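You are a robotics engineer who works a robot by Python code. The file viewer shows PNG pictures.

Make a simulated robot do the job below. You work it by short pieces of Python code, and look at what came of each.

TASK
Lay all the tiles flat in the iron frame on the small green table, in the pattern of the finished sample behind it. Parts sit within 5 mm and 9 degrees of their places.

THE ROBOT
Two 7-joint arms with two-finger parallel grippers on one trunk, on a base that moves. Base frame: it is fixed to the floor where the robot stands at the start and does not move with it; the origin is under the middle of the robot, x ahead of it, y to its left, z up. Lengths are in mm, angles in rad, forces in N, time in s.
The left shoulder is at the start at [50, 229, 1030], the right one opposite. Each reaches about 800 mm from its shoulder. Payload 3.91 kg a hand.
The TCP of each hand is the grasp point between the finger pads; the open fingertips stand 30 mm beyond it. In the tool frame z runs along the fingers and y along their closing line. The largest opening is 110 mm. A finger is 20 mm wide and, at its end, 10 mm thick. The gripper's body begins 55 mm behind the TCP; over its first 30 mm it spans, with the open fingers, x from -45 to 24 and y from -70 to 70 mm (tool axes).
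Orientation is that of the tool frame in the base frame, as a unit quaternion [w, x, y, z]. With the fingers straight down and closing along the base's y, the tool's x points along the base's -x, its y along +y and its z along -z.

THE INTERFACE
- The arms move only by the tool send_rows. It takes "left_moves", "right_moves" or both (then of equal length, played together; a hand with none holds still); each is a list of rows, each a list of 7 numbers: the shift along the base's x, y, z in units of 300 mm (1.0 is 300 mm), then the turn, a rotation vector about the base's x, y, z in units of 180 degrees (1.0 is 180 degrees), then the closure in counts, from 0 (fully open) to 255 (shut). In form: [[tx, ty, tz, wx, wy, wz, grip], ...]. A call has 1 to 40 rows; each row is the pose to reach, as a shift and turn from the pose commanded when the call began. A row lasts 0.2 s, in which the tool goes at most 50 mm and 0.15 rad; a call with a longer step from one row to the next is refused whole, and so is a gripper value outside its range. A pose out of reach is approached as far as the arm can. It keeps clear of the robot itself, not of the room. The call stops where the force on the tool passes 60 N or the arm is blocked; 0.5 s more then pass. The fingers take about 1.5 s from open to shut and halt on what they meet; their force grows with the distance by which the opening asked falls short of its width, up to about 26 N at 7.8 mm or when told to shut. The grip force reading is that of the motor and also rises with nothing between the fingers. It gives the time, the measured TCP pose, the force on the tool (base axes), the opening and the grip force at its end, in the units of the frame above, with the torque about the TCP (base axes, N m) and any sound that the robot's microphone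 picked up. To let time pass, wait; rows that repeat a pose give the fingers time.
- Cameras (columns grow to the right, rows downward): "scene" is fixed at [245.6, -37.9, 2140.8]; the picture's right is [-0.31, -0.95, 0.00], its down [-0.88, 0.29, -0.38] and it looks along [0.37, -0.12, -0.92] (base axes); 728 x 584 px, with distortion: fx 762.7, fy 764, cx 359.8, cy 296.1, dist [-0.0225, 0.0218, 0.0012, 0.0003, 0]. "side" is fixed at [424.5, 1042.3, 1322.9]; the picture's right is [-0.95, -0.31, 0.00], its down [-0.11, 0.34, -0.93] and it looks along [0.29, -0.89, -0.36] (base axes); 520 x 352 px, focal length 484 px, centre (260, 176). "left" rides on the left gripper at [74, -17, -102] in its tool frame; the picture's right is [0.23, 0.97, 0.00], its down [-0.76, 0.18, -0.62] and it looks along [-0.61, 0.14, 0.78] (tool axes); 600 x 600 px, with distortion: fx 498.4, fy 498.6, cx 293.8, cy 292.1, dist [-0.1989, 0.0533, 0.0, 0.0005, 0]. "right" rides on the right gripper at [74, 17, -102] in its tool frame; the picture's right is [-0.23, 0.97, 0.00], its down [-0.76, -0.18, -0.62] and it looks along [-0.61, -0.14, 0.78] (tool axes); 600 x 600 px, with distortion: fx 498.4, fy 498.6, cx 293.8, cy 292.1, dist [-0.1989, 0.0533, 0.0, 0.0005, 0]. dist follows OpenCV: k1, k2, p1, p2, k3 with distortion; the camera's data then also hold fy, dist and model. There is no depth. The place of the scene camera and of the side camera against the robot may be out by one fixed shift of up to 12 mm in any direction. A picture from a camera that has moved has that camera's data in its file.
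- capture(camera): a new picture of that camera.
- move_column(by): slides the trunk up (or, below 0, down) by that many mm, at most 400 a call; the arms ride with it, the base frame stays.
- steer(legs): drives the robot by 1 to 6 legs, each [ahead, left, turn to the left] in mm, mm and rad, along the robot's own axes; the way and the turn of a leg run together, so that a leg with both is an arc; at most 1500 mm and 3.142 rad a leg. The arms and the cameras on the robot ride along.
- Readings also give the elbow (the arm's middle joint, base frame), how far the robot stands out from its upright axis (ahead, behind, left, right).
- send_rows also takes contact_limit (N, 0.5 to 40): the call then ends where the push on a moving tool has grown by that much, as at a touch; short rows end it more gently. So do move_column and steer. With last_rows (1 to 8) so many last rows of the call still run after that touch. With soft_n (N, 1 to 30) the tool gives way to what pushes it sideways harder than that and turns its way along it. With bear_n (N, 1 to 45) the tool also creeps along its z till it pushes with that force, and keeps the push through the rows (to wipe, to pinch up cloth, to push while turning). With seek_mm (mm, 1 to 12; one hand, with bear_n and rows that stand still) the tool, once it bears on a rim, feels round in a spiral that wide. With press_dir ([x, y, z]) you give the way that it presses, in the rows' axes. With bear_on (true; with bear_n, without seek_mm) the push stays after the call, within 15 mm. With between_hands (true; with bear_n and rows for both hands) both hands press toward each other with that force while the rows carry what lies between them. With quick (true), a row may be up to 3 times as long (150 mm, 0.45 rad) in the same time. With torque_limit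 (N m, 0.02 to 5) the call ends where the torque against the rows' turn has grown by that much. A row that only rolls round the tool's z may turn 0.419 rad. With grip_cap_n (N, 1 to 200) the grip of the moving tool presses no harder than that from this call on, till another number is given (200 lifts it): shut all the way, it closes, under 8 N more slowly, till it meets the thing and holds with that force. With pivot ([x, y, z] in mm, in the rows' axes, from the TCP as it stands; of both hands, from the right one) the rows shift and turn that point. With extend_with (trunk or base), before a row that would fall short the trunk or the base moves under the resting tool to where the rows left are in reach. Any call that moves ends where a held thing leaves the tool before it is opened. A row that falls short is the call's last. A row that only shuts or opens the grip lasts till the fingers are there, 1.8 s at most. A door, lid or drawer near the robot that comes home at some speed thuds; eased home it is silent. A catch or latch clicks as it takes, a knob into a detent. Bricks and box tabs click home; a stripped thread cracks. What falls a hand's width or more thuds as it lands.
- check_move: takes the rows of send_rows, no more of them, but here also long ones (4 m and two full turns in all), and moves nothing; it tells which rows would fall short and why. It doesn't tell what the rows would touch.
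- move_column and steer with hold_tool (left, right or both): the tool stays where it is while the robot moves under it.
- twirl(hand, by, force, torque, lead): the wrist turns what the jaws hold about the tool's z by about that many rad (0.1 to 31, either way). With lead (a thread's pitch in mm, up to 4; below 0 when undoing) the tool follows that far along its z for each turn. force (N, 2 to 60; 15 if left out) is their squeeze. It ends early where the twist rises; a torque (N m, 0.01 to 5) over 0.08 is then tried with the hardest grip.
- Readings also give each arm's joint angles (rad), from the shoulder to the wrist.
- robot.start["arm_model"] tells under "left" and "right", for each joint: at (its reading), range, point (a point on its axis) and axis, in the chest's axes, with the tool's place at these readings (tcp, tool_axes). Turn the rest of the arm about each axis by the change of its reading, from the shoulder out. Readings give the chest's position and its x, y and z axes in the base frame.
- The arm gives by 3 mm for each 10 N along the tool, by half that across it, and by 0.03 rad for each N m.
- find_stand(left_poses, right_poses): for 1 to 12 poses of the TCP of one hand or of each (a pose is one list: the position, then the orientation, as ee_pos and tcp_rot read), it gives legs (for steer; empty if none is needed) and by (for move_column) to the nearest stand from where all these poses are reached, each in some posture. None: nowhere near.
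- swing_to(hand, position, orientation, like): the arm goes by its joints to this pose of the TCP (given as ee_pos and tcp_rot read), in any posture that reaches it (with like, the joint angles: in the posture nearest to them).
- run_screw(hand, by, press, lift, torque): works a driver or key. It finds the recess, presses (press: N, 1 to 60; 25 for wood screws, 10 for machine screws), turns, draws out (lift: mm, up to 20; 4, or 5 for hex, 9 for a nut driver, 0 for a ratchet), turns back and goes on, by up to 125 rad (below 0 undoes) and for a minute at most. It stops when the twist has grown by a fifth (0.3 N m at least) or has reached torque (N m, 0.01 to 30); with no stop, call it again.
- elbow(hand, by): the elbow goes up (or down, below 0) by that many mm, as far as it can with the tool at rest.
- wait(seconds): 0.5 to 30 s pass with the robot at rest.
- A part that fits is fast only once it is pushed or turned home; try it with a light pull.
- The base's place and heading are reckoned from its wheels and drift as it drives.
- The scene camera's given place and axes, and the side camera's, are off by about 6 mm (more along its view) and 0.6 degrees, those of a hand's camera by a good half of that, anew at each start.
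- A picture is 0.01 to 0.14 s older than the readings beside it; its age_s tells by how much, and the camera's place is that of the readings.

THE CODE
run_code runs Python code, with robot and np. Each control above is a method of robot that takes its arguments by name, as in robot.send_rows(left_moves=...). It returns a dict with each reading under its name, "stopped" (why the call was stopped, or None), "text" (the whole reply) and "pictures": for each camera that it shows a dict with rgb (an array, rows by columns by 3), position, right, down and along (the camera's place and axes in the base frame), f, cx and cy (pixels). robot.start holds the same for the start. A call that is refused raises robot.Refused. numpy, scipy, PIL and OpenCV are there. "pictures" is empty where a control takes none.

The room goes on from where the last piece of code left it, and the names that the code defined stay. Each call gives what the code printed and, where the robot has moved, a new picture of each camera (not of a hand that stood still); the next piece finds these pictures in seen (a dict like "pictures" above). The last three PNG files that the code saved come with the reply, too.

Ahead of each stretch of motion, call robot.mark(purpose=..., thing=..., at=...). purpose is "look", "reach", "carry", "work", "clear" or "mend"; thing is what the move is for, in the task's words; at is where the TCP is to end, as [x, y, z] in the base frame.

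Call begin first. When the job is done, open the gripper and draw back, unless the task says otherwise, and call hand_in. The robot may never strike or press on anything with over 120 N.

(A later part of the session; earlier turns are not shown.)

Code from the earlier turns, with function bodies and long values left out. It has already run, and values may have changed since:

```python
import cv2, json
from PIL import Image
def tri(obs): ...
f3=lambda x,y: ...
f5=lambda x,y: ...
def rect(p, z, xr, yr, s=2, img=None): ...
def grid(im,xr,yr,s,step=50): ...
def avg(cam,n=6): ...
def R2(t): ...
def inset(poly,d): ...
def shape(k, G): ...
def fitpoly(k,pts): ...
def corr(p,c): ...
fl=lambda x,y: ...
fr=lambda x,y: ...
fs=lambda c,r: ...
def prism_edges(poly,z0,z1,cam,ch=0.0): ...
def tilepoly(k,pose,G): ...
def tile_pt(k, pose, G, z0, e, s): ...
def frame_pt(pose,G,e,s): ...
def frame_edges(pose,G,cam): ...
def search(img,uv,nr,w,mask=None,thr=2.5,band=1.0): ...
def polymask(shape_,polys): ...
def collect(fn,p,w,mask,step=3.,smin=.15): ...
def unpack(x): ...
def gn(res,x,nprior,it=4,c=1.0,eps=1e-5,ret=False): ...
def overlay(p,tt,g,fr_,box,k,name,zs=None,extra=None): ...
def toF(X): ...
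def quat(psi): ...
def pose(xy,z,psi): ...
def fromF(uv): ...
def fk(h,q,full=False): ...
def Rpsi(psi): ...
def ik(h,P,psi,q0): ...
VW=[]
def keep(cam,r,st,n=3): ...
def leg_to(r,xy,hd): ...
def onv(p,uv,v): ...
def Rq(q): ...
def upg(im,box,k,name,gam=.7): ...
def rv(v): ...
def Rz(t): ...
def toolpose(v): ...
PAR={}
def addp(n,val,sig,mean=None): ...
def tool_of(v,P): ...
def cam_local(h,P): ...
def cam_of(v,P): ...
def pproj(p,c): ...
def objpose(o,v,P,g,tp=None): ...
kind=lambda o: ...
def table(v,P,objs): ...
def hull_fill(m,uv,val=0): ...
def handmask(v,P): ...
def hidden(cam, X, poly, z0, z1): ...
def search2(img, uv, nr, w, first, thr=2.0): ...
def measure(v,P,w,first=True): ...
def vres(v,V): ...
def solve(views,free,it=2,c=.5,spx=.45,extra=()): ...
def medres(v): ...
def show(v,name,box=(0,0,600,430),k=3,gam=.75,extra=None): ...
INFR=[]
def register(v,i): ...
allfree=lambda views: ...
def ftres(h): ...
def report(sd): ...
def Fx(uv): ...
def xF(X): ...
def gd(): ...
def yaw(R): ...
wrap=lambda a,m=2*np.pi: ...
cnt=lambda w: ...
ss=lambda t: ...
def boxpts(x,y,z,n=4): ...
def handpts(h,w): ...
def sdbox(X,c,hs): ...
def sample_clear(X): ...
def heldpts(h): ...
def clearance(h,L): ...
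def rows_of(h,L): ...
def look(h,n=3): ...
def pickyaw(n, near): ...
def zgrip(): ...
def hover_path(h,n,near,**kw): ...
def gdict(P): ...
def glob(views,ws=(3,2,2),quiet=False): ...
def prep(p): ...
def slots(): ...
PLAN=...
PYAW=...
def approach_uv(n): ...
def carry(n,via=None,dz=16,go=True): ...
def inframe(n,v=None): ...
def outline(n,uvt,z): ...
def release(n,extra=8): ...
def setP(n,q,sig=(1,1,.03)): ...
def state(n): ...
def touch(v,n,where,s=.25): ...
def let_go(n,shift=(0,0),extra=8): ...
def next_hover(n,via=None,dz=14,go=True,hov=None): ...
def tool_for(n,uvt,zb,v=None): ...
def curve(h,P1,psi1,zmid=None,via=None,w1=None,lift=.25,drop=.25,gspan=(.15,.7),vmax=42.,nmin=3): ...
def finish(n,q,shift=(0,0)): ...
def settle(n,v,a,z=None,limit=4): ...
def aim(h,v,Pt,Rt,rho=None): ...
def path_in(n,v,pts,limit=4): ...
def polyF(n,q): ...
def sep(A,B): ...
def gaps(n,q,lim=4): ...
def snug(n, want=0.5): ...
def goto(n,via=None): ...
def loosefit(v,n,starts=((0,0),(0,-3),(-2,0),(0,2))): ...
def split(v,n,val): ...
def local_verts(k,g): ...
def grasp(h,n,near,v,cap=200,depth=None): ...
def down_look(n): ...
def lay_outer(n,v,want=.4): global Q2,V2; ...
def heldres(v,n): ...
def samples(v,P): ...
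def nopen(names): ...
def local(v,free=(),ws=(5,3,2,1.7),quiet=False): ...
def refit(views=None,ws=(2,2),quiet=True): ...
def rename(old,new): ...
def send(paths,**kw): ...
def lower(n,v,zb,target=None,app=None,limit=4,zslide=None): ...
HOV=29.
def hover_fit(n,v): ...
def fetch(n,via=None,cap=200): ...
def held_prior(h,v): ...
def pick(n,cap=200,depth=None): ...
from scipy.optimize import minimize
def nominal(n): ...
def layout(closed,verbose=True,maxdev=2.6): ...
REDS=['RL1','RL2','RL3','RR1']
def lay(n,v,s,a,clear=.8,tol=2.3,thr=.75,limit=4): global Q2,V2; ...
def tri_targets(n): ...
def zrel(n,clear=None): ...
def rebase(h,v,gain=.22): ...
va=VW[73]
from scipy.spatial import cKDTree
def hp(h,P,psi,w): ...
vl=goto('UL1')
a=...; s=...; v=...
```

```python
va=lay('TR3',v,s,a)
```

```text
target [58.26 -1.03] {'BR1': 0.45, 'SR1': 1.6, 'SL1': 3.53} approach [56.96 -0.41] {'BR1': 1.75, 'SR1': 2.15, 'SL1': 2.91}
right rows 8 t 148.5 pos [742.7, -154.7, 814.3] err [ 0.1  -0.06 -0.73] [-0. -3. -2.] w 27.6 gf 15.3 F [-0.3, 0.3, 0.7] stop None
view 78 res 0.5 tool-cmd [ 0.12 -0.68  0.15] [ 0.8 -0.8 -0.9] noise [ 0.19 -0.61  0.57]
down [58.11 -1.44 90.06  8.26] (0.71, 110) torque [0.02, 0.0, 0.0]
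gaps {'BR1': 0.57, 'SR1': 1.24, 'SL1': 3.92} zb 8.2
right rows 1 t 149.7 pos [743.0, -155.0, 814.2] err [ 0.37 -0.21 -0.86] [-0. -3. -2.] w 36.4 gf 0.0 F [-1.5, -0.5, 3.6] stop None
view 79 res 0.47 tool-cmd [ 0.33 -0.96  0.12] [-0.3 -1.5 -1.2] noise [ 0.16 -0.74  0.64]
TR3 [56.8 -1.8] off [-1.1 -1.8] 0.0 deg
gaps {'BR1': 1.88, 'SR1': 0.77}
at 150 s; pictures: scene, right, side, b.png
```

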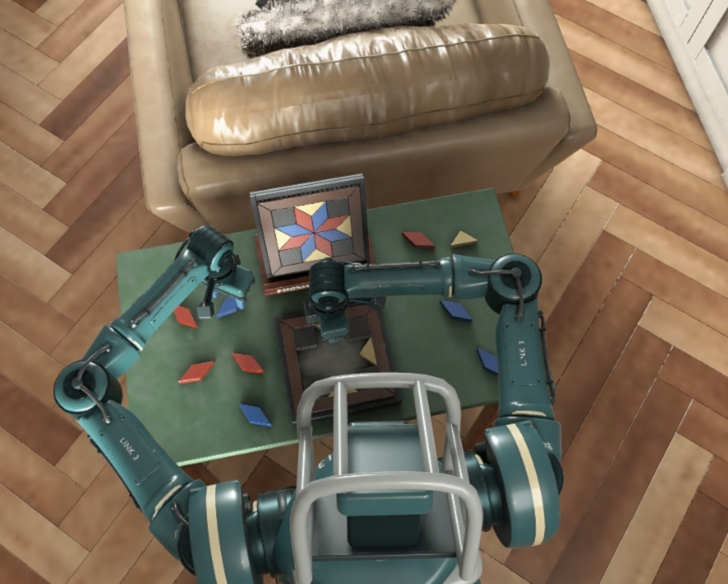

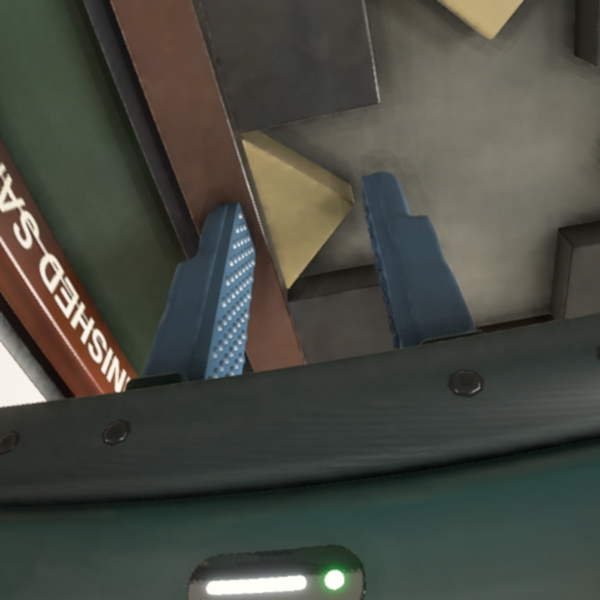

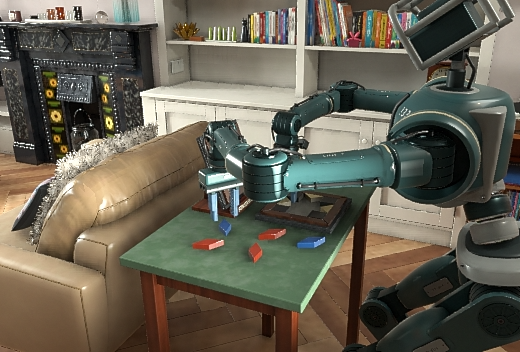

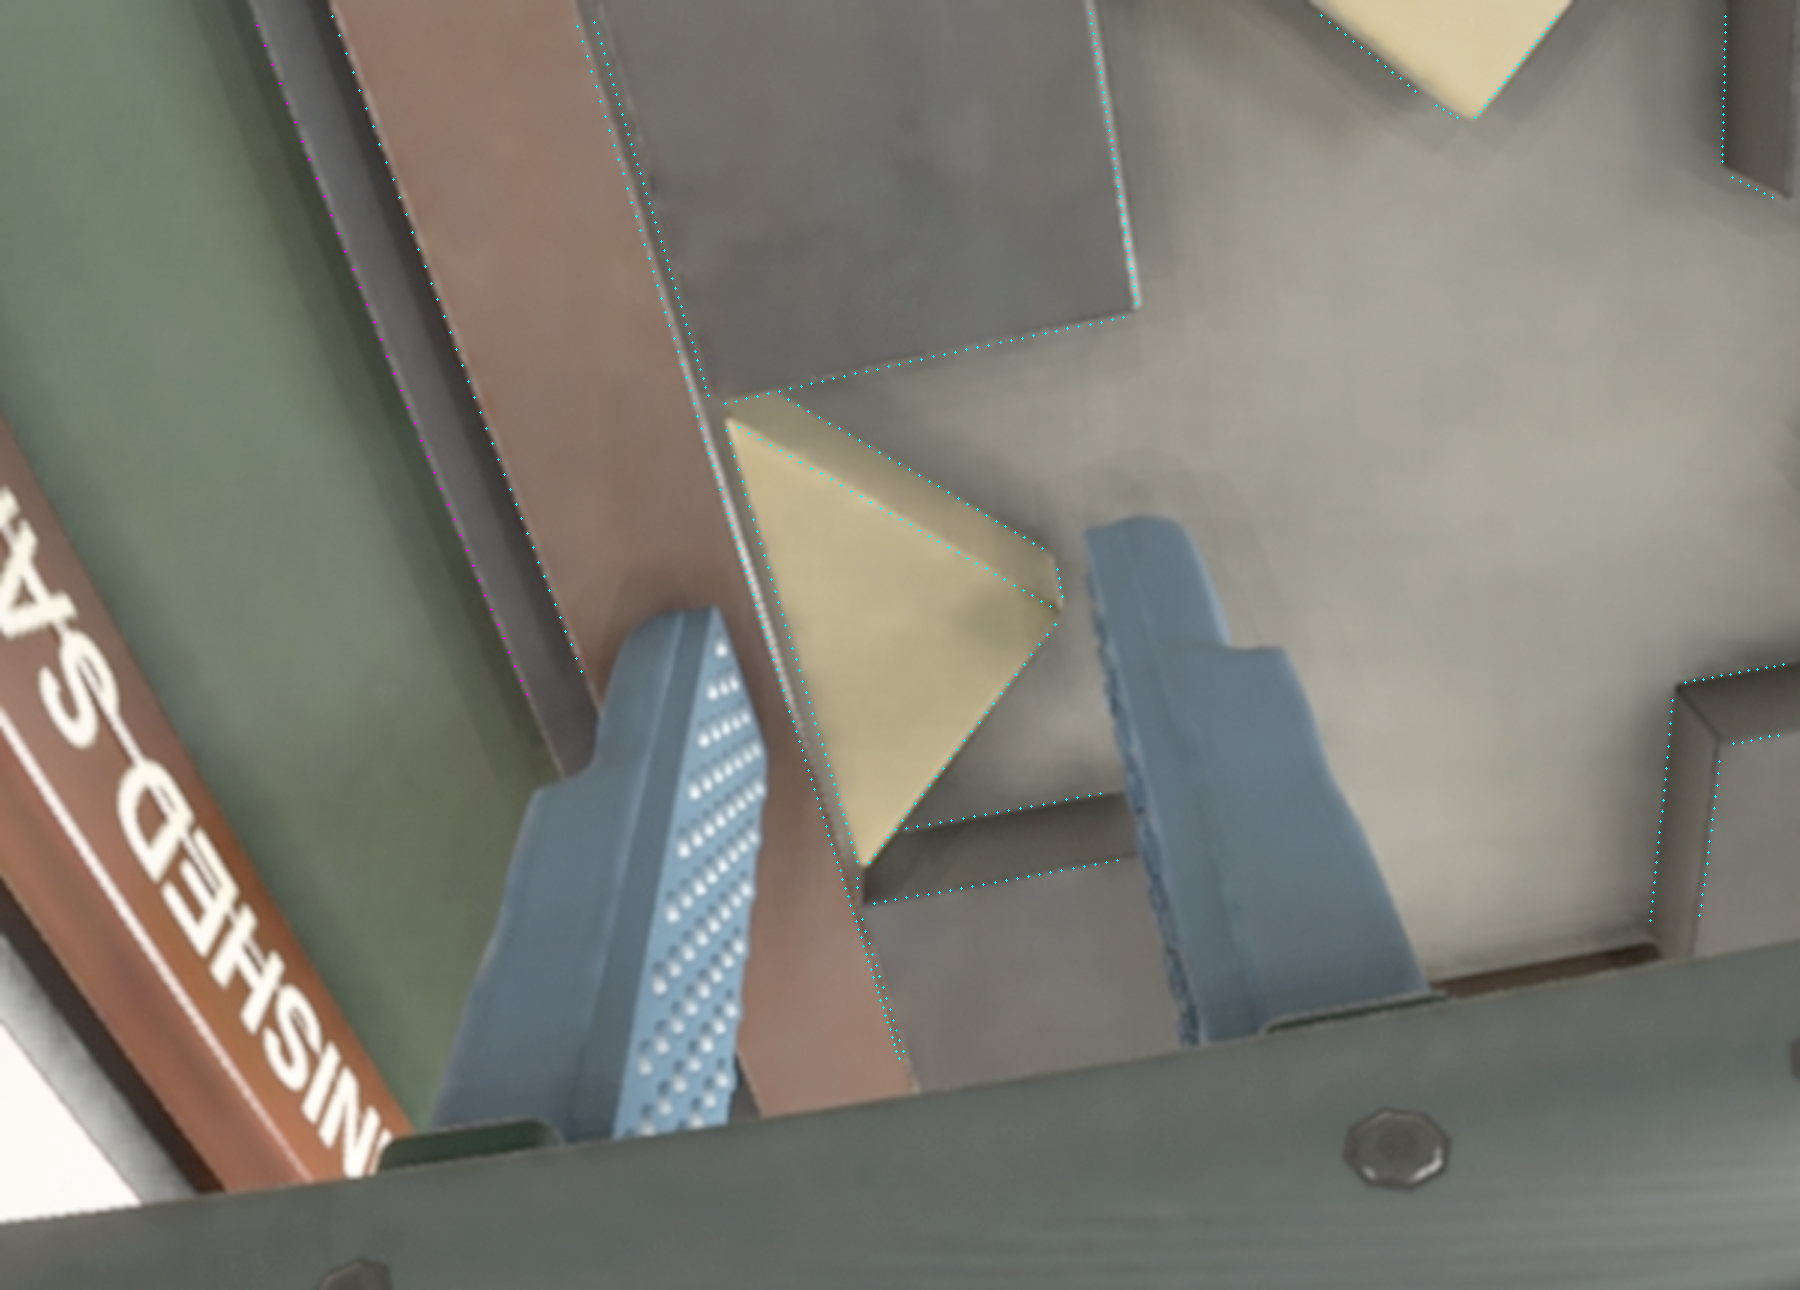

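```python
_=layout(REDS)
vr=goto('TR1',via=(70,-220))
if vr is not None:
    v=fetch('TR1',via=(70,-220))
    if v is not None:
        s,a=tri_targets('TR1');print(s,a,gaps('TR1',s),gaps('TR1',a))
```

```text
TR1 Tleft [ 1.49 58.13] dev 1.9 {'UL2': 0.45, 'RL2': 1.59, 'BL1': 0.45}
  RL1 D0 [36.38 14.65] dev 0.6 {'UL2': 1.45, 'UR2': 2.1, 'SL1': 2.11, 'TR3': 1.45}
  RR1 D6 [ 14.2  -36.93] dev 1.3 {'UR1': 2.09, 'UR2': 1.0, 'SR1': 2.1, 'TR2': 1.0}
  UL2 D1 [16.58 37.79] dev 2.6 {'TR1': 0.45, 'RL1': 1.45, 'RL2': 1.7, 'SL1': 0.54}
  UR1 D5 [-16.81 -37.56] dev 2.6 {'RR1': 2.09, 'RL3': 1.72, 'SR2': 0.56, 'TR2': 0.45}
  RL2 D2 [-14.03  36.6 ] dev 1.1 {'TR1': 1.59, 'UL2': 1.7, 'UL1': 1.58, 'SL2': 1.7}
  UR2 D7 [ 35.95 -16.37] dev 1.5 {'RL1': 2.1, 'RR1': 1.0, 'SR1': 0.45, 'TR3': 0.44}
  UL1 D3 [-35.55  14.99] dev 0.3 {'RL2': 1.58, 'RL3': 1.64, 'SL2': 0.45, 'TL1': 0.45}
  RL3 D4 [-38.13 -15.57] dev 2.4 {'UR1': 1.72, 'UL1': 1.64, 'SR2': 1.67, 'TL1': 1.76}
clear (56, 56) 18
right rows 18 t 154.2 pos [858.7, -469.8, 824.6] err [ 1.09 -0.17 -0.46] [ 3. -3. -3.] w 44.6 gf 0.1 F [0.0, -0.5, -0.5] stop None
view 80 res 0.24 tool-cmd [ 1.07 -0.55 -0.43] [ 3.4 -2.9 -1.8] noise [ 0.85 -0.48 -0.63]
view 81 res 0.24 tool-cmd [ 0.84 -0.42 -0.35] [ 2.5 -2.2 -1.6] noise [ 0.85 -0.47 -0.64]
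view 81 res 0.21 tool-cmd [ 0.89 -0.44 -0.37] [ 2.4 -2.1 -1.3] noise [ 0.91 -0.49 -0.66]
right rows 6 t 155.9 pos [856.2, -468.5, 796.2] err [-1.19  1.02  0.02] [-6.  0.  1.] w 28.2 gf 12.7 F [-0.6, 0.5, 0.0] stop None
view 82 res 0.26 tool-cmd [-1.58  0.14 -0.09] [-6.9  0.3  1.3] noise [ 0.26 -0.51 -0.43]
held TR1 [  -0.12    0.06  -38.23    0.12   -0.37 -179.99] prior [  0.12   0.   -38.09] res 0.2
clear (72, 48) 25
right rows 25 t 161.2 pos [692.8, -91.0, 826.4] err [ 1.29  0.35 -0.38] [ 6. -0. -1.] w 27.7 gf 15.3 F [0.4, -0.2, -0.8] stop None
view 83 res 0.41 tool-cmd [ 0.63  0.12 -0.42] [ 5.7 -0.9  0.4] noise [-0.62 -0.37 -0.54]
held [  -0.06    0.11  -38.22    0.1    -0.35 -180.  ] at [  0.68  57.15 180.03  18.65] want [  0.    56.69 180.01]
heldres (0.75, 102)
[ 1.19 58.13  3.14] [ 0.48 56.83  3.14] {'BL1': 0.45, 'SL1': 1.72, 'SL2': 3.04} {'BL1': 1.75, 'SL1': 2.43, 'SL2': 2.32}
at 161 s; pictures: scene, right, side, c.png, a.png
```

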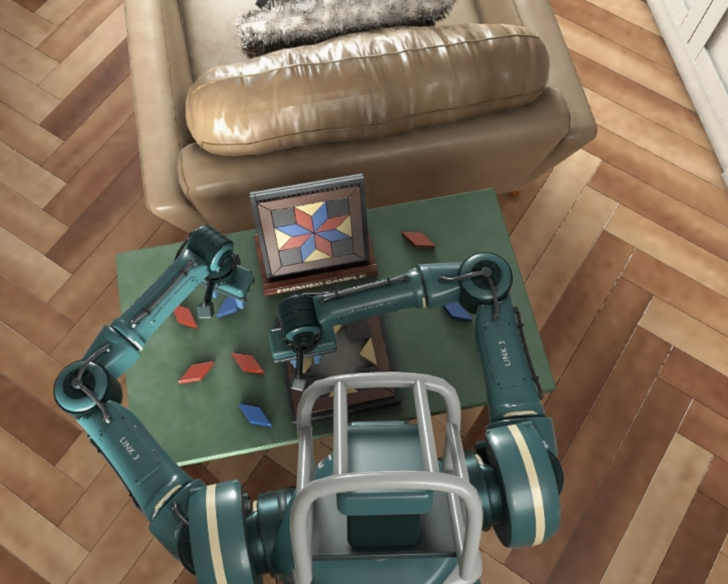

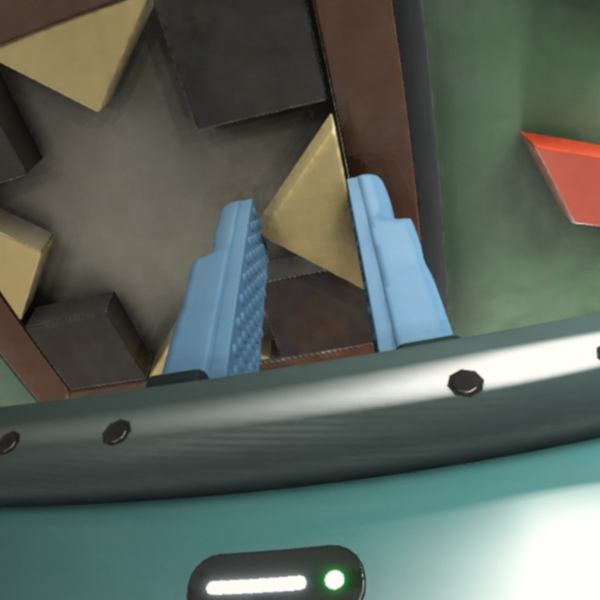

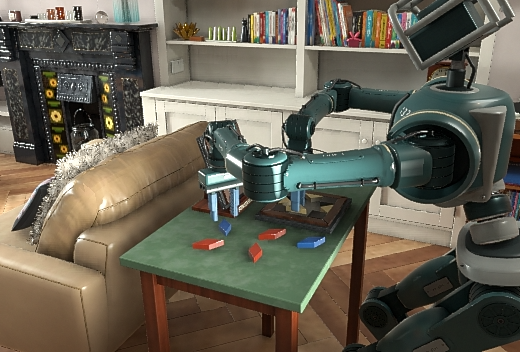

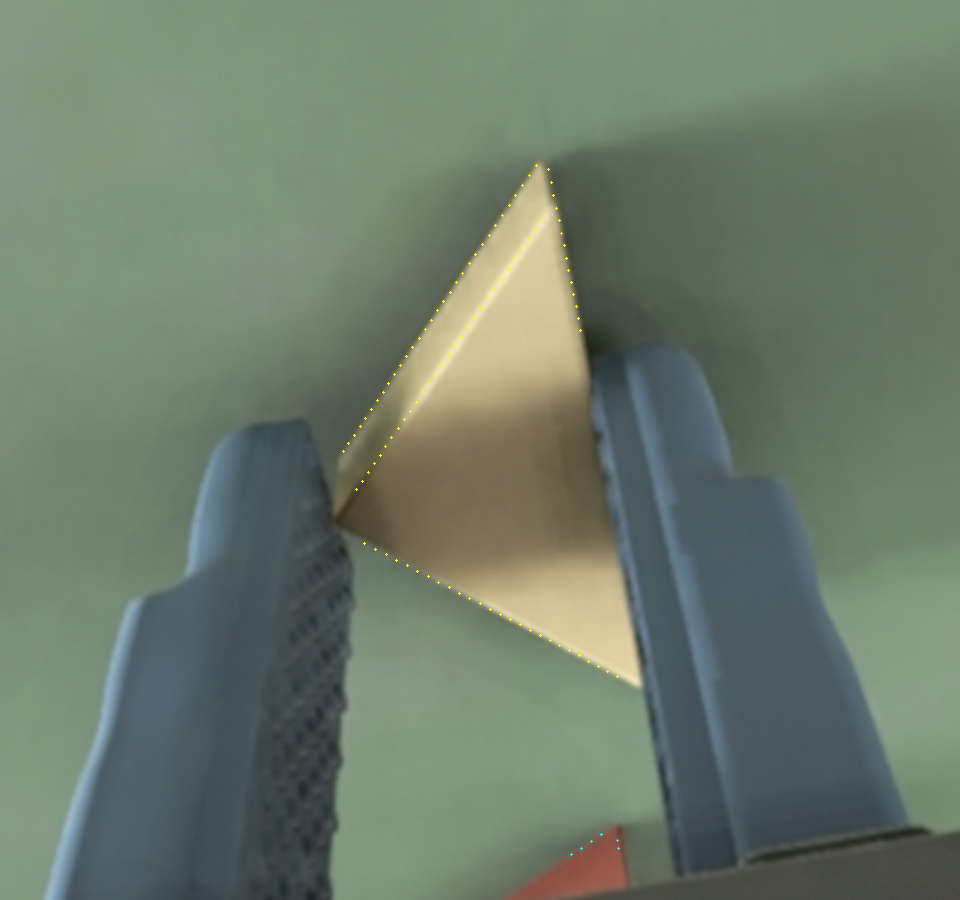

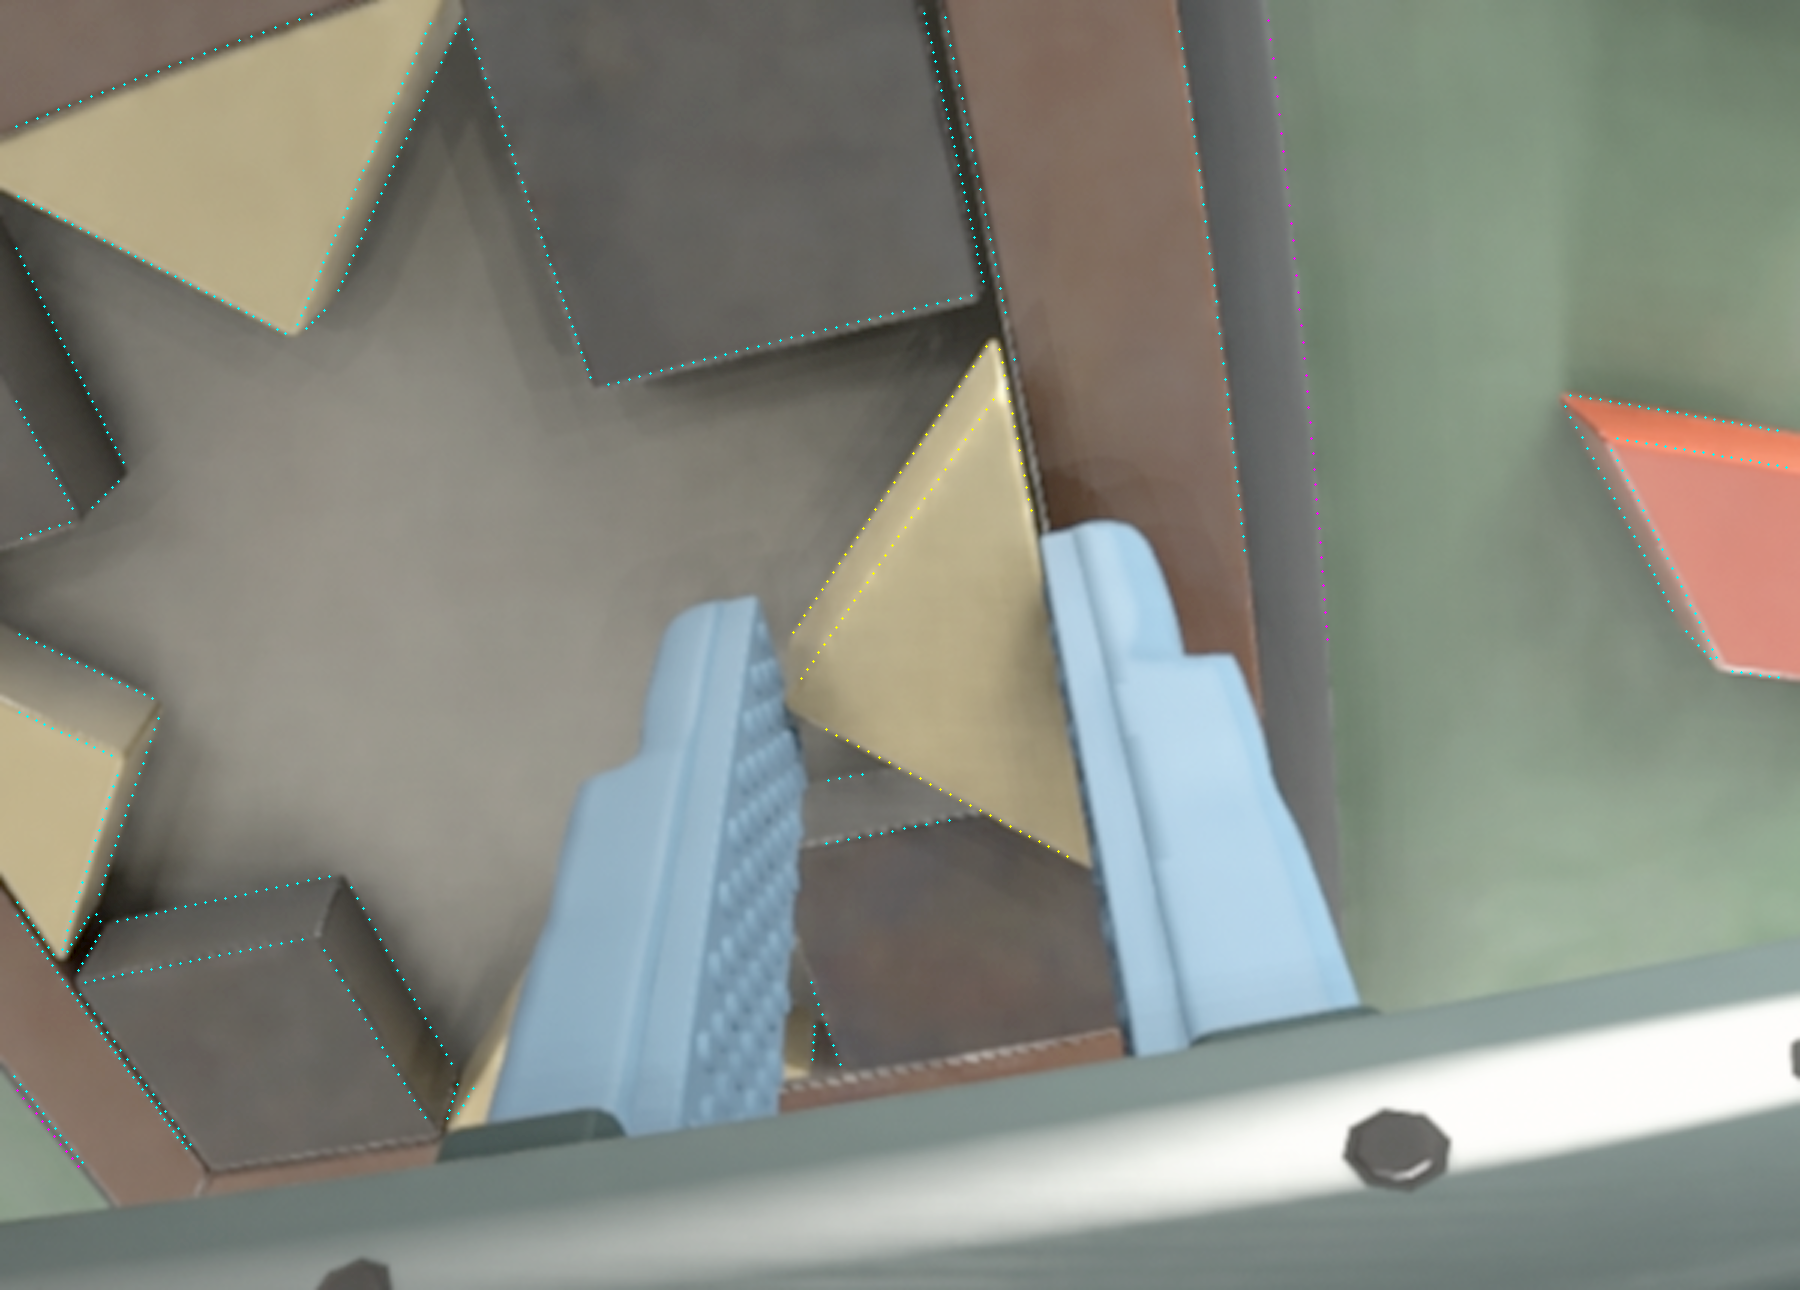

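```python
s=s+np.array([0,.25,0]);va=lay('TR1',v,s,a)
```

```text
target [ 1.19 58.38] {'BL1': 0.2, 'SL1': 1.72, 'SL2': 3.1} approach [ 0.48 56.83] {'BL1': 1.75, 'SL1': 2.43, 'SL2': 2.32}
right rows 8 t 163.0 pos [693.5, -89.4, 814.6] err [ 0.91  0.7  -0.68] [ 5. -0. -1.] w 27.7 gf 15.4 F [0.4, 0.6, -0.4] stop None
view 84 res 0.42 tool-cmd [ 0.05  0.19 -0.35] [ 3.6 -0.8  0.5] noise [-1.17 -0.69  0.24]
down [  1.08  58.46 180.05   7.21] (0.74, 88) torque [-0.01, -0.01, 0.0]
gaps {'BL1': 0.1, 'SL1': 1.84, 'SL2': 3.05} zb 7.4
right rows 1 t 163.6 pos [693.5, -89.3, 814.6] err [ 0.9   0.75 -0.6 ] [ 4.  0. -1.] w 36.5 gf 0.1 F [-0.4, -0.9, -0.1] stop None
view 85 res 0.42 tool-cmd [ 0.09  0.21 -0.27] [ 2.7 -0.6  0.6] noise [-1.13 -0.68  0.24]
TR1 [ 1.2 58.5] off [1.2 0.6] 0.0 deg
gaps {'BL1': 0.08, 'SL1': 1.77, 'SL2': 3.11}
at 164 s; pictures: scene, right, side, b.png
```

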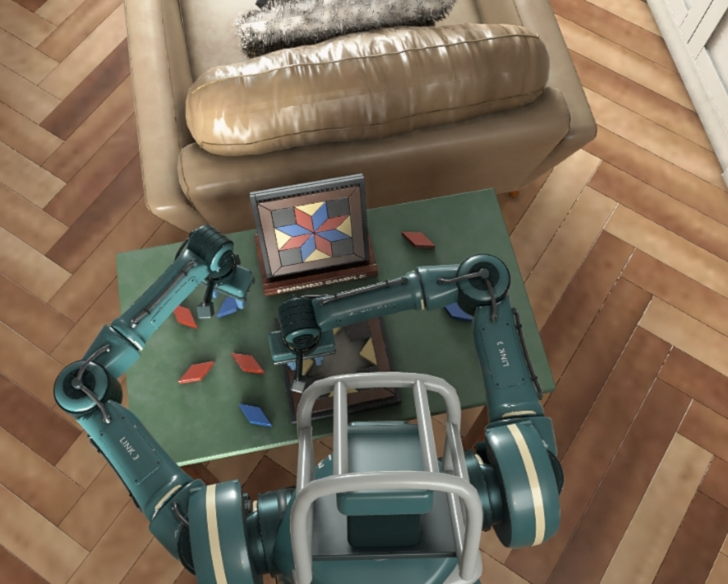

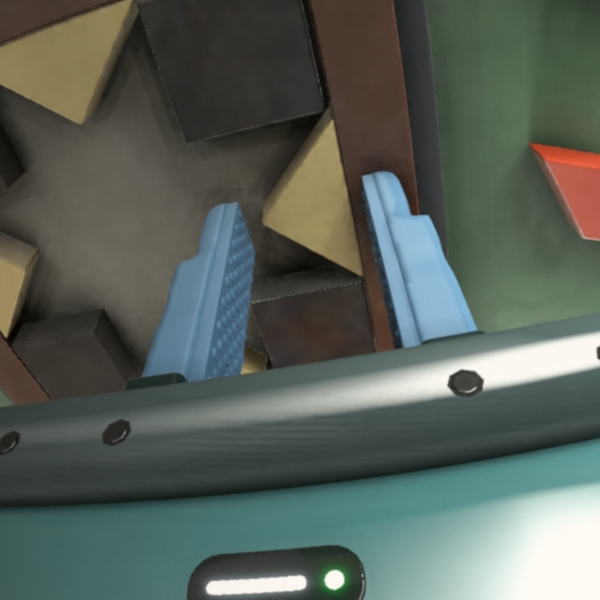

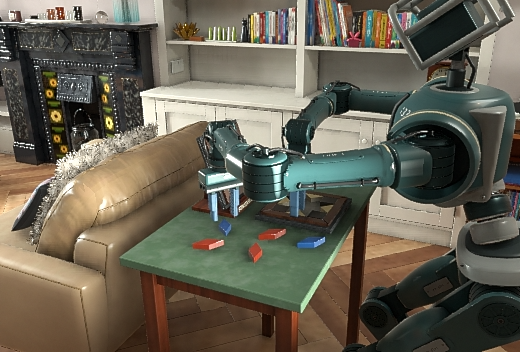

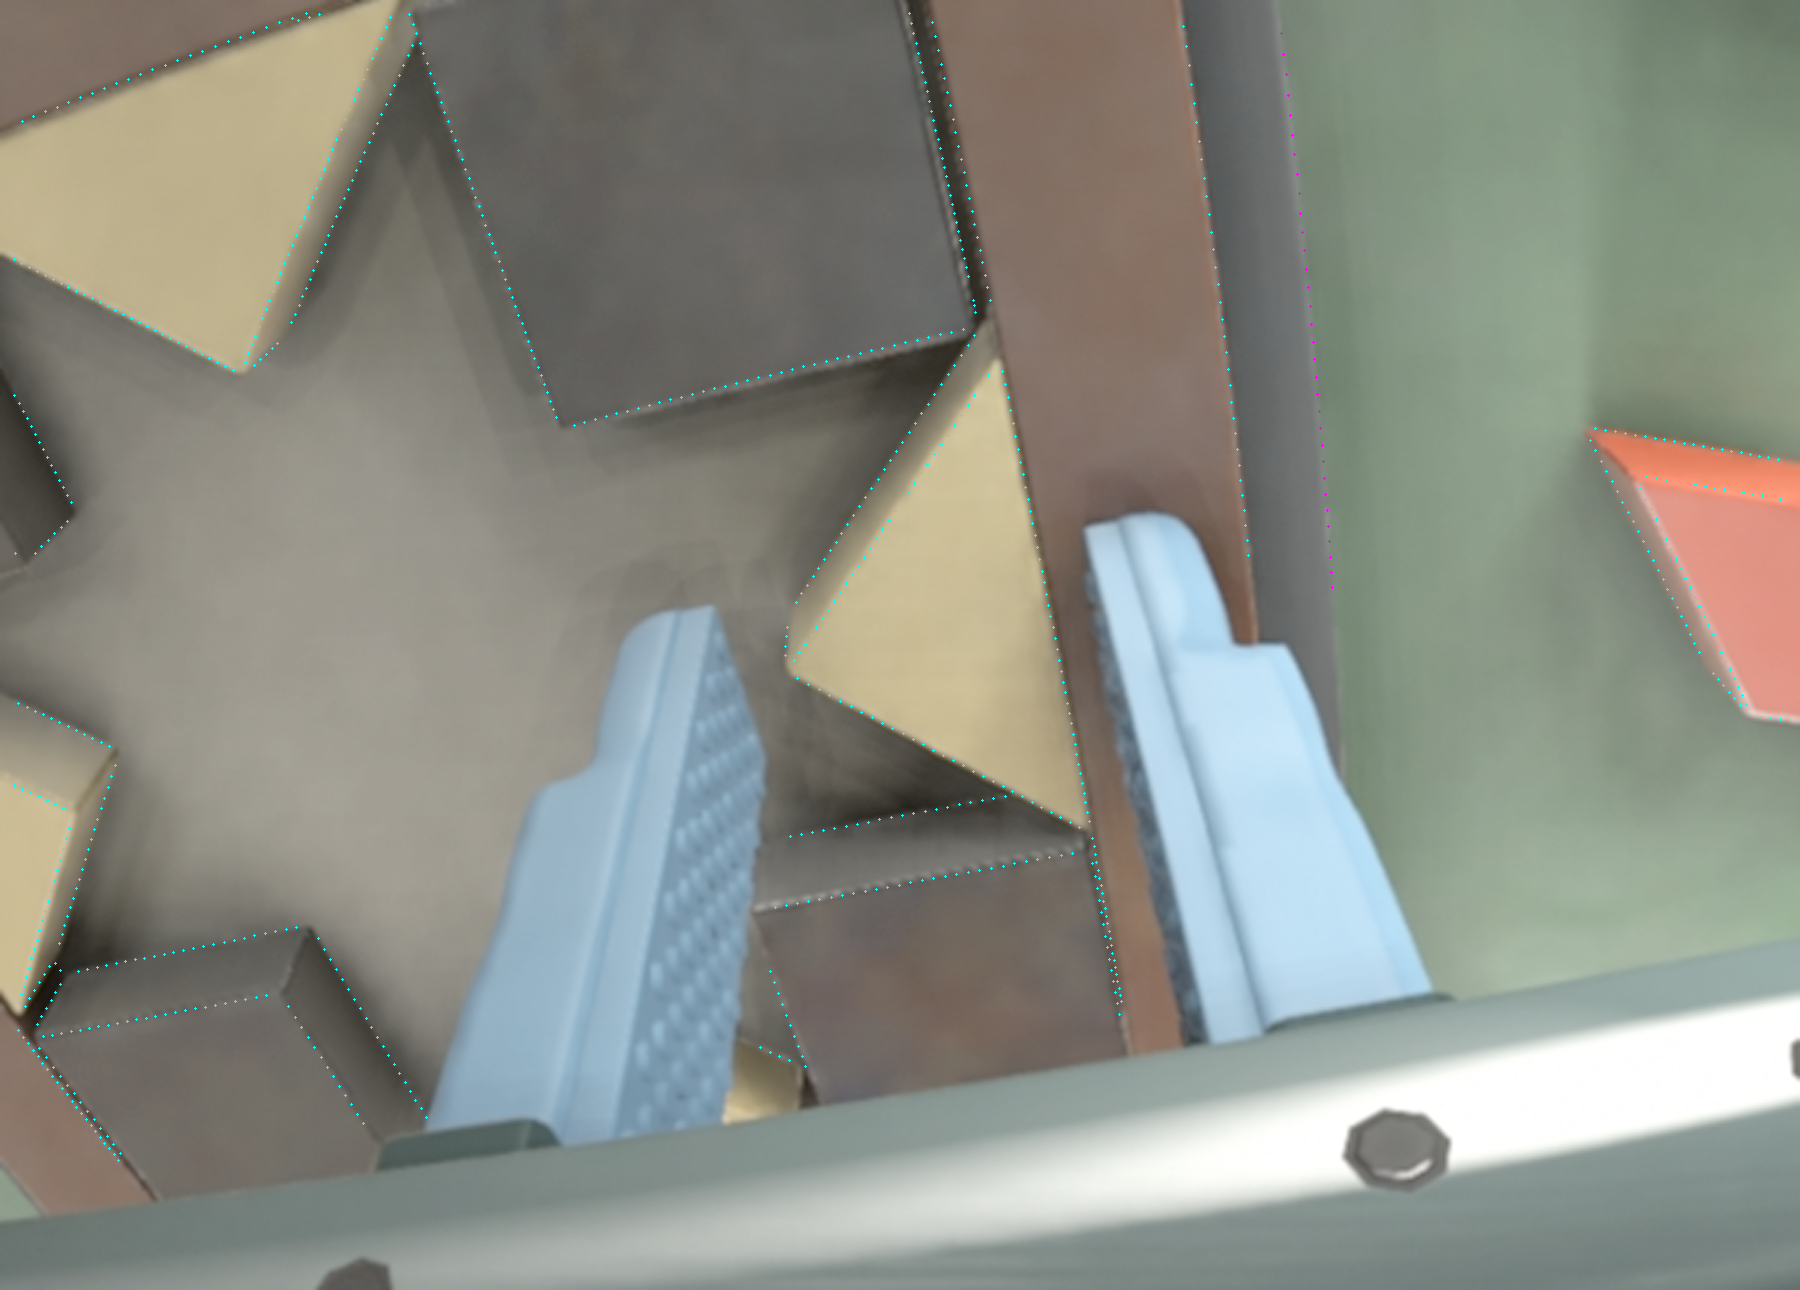

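```python
refit(quiet=True)
for n in INFR: print(state(n),gaps(n,inframe(n)))
TG=layout(REDS)
p=robot.capture(camera='scene')['pictures']['scene']
Image.fromarray(cv2.resize(p['rgb'][165:300,240:390],None,fx=6,fy=6,interpolation=cv2.INTER_CUBIC)).save('a.png')
```

```text
BR2 [  0.2 -83.5] off [ 0.2 -0.3] -0.0 deg
BL1 [-0.8 83.5] off [-0.8  0.2] -0.1 deg
BR1 [83.4 -0.5] off [ 0.1 -0.5] 0.0 deg
BL2 [-83.4  -0.3] off [-0.1 -0.3] 0.0 deg
SR1 [ 51.1 -51.8] off [-0.6 -0. ] -0.0 deg
SL1 [52.1 52.1] off [0.3 0.4] 0.1 deg
SR2 [-52.2 -52.4] off [-0.4 -0.6] 0.6 deg
SL2 [-50.4  50.7] off [ 1.3 -1.1] 0.4 deg
TR2 [ -1.5 -57.5] off [-1.5  0.4] -0.5 deg
TL1 [-58.2   1.8] off [-0.3  1.8] -0.4 deg
TR3 [57.  -1.5] off [-0.9 -1.5] -0.1 deg
TR1 [ 1.  58.5] off [1.  0.6] 0.1 deg
BR2 [  0.2 -83.5] off [ 0.2 -0.3] -0.0 deg {'BR1': 1.57, 'BL2': 2.0, 'SR1': 0.77, 'SR2': -0.02, 'TR2': 0.98}
BL1 [-0.8 83.5] off [-0.8  0.2] -0.1 deg {'BR1': 2.8, 'BL2': 1.75, 'SL1': 0.22, 'SL2': 1.78, 'TR1': 0.08}
BR1 [83.4 -0.5] off [ 0.1 -0.5] 0.0 deg {'BR2': 1.57, 'BL1': 2.8, 'SR1': 1.32, 'SL1': 0.33, 'TR3': 1.54}
BL2 [-83.4  -0.3] off [-0.1 -0.3] 0.0 deg {'BR2': 2.0, 'BL1': 1.75, 'SR2': 0.04, 'SL2': 1.87, 'TL1': 0.21}
SR1 [ 51.1 -51.8] off [-0.6 -0. ] -0.0 deg {'BR2': 0.77, 'BR1': 1.32, 'TR2': 3.4, 'TR3': 0.92}
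SL1 [52.1 52.1] off [0.3 0.4] 0.1 deg {'BL1': 0.22, 'BR1': 0.33, 'TR1': 1.7}
SR2 [-52.2 -52.4] off [-0.4 -0.6] 0.6 deg {'BR2': -0.02, 'BL2': 0.04, 'TR2': 1.09}
SL2 [-50.4  50.7] off [ 1.3 -1.1] 0.4 deg {'BL1': 1.78, 'BL2': 1.87, 'TL1': 0.67, 'TR1': 2.69}
TR2 [ -1.5 -57.5] off [-1.5  0.4] -0.5 deg {'BR2': 0.98, 'SR1': 3.4, 'SR2': 1.09}
TL1 [-58.2   1.8] off [-0.3  1.8] -0.4 deg {'BL2': 0.21, 'SL2': 0.67}
TR3 [57.  -1.5] off [-0.9 -1.5] -0.1 deg {'BR1': 1.54, 'SR1': 0.92}
TR1 [ 1.  58.5] off [1.  0.6] 0.1 deg {'BL1': 0.08, 'SL1': 1.7, 'SL2': 2.69}
  RL1 D0 [36.42 14.84] dev 0.6 {'UL2': 1.51, 'UR2': 2.23, 'SL1': 2.25, 'TR3': 1.51}
  RR1 D6 [ 14.23 -36.7 ] dev 1.1 {'UR1': 1.84, 'UR2': 1.1, 'SR1': 1.85, 'TR2': 1.1}
  UL2 D1 [16.46 37.89] dev 2.6 {'RL1': 1.51, 'RL2': 1.43, 'SL1': 0.54, 'TR1': 0.88}
  UR1 D5 [-16.52 -36.74] dev 1.9 {'RR1': 1.84, 'RL3': 1.54, 'SR2': 0.45, 'TR2': 0.45}
  RL2 D2 [-13.87  36.29] dev 1.1 {'UL2': 1.43, 'UL1': 1.62, 'SL2': 1.43, 'TR1': 1.62}
  UR2 D7 [ 36.26 -16.3 ] dev 1.5 {'RL1': 2.23, 'RR1': 1.1, 'SR1': 0.45, 'TR3': 0.44}
  UL1 D3 [-35.84  15.08] dev 0.2 {'RL2': 1.62, 'RL3': 1.65, 'SL2': 0.45, 'TL1': 0.45}
  RL3 D4 [-38.32 -15.48] dev 2.6 {'UR1': 1.54, 'UL1': 1.65, 'SR2': 1.68, 'TL1': 1.57}
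at 164 s; pictures: a.png
```

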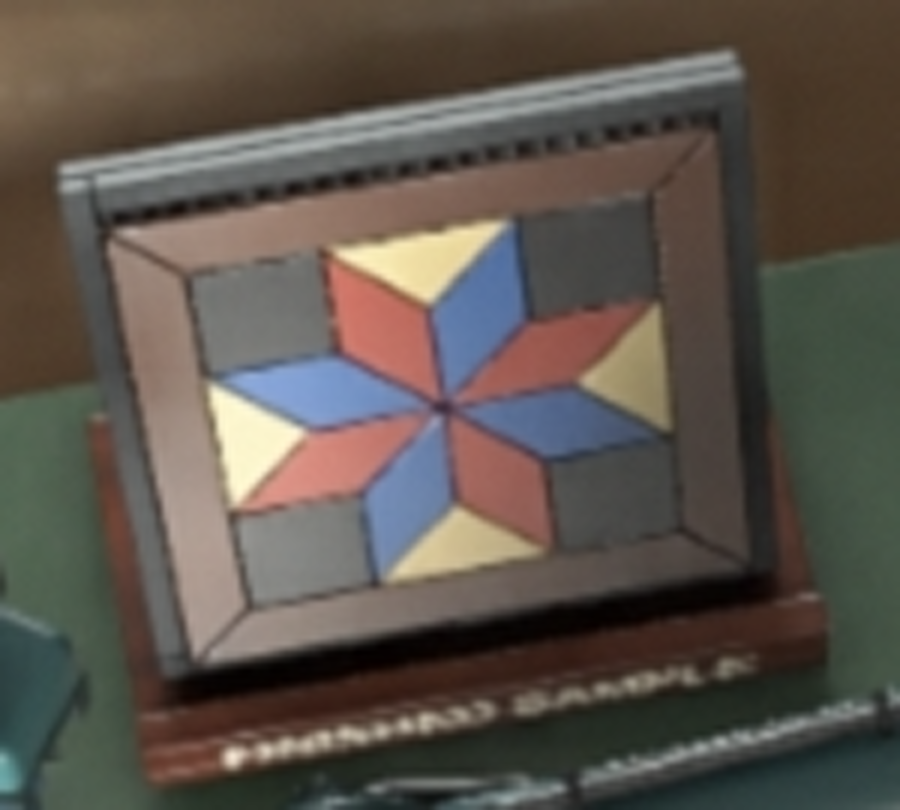

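```python
_approach_uv=approach_uv
APP={}
def approach_uv(n): return APP[n].copy() if n in APP else _approach_uv(n)
def rh_targets(n,R=3.5,want=1.9):
    s=layout(REDS,verbose=False)[n];fix=[polyF(m,inframe(m)) for m in INFR];fix=[f for f in fix if sep(polyF(n,s),f)<8]
    def f(x):
        gs=np.array([sep(polyF(n,s+np.r_[x,0]),B) for B in fix]);return np.sum(np.maximum(0,want-gs)**2)+.004*x@x+np.maximum(0,np.linalg.norm(x)-R)**2*10
    x=minimize(f,-s[:2]/np.linalg.norm(s[:2]),method='Nelder-Mead').x;a=s+np.r_[x,0];APP[n]=a.copy();print(n,'s',s[:2],gaps(n,s),'a',a[:2],gaps(n,a));return s,a
rebase('right',va)
vr=goto('UR1')
if vr is not None:
    s,a=rh_targets('UL1');v=fetch('UL1',via=(40,150))
```

```text
clear (118, 47) 16
right rows 16 t 167.1 pos [709.4, -398.9, 824.5] err [-1.77  1.45 -0.59] [-0. -0. -5.] w 44.6 gf 0.1 F [0.4, -0.3, 0.1] stop None
view 86 res 0.19 tool-cmd [-0.94  1.34  0.24] [-0.9 -0.7 -3. ] noise [-0.19 -0.41  0.36]
UL1 s [-35.84  15.08] {'BL2': 2.25, 'SL2': 0.45, 'TL1': 0.45} a [-32.6   13.74] {'SL2': 1.81, 'TL1': 1.81}
view 87 res 0.39 tool-cmd [-0.08 -0.25 -0.12] [ 0.8 -1.1  1.1] noise [-0.07  0.31 -0.07]
view 87 res 0.22 tool-cmd [-0.2  -0.39 -0.11] [ 1.2 -0.8  1.1] noise [-0.19  0.16 -0.07]
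left rows 6 t 168.8 pos [857.7, 15.4, 796.2] err [0.14 0.17 0.07] [ 1. -0. -1.] w 28.2 gf 15.1 F [-0.2, 0.2, 0.4] stop None
view 88 res 0.31 tool-cmd [-0.17 -0.64 -0.15] [ 0.9  0.2 -1.2] noise [-0.   -0.04  0.09]
held UL1 [ -0.07  -0.01 -37.79  -0.21  -0.   135.08] prior [ -0.25   0.   -37.93] res 0.25
clear (33, 120) 14
left rows 14 t 172.1 pos [654.5, -129.1, 825.7] err [ 0.19  1.13 -0.51] [-0.  0. -1.] w 28.2 gf 15.3 F [-0.7, -0.2, -0.4] stop None
view 89 res 0.36 tool-cmd [ 0.12  0.23 -0.28] [ 1.8 -0.1 -1.6] noise [-0.2  -0.17 -0.24]
held [ -0.45   0.11 -37.86  -0.03  -0.01 134.65] at [-32.89  14.17 134.49  18.69] want [-32.6   13.74 135.01]
heldres (0.85, 116)
at 172 s; pictures: scene, right, left, side, c.png, a.png
```

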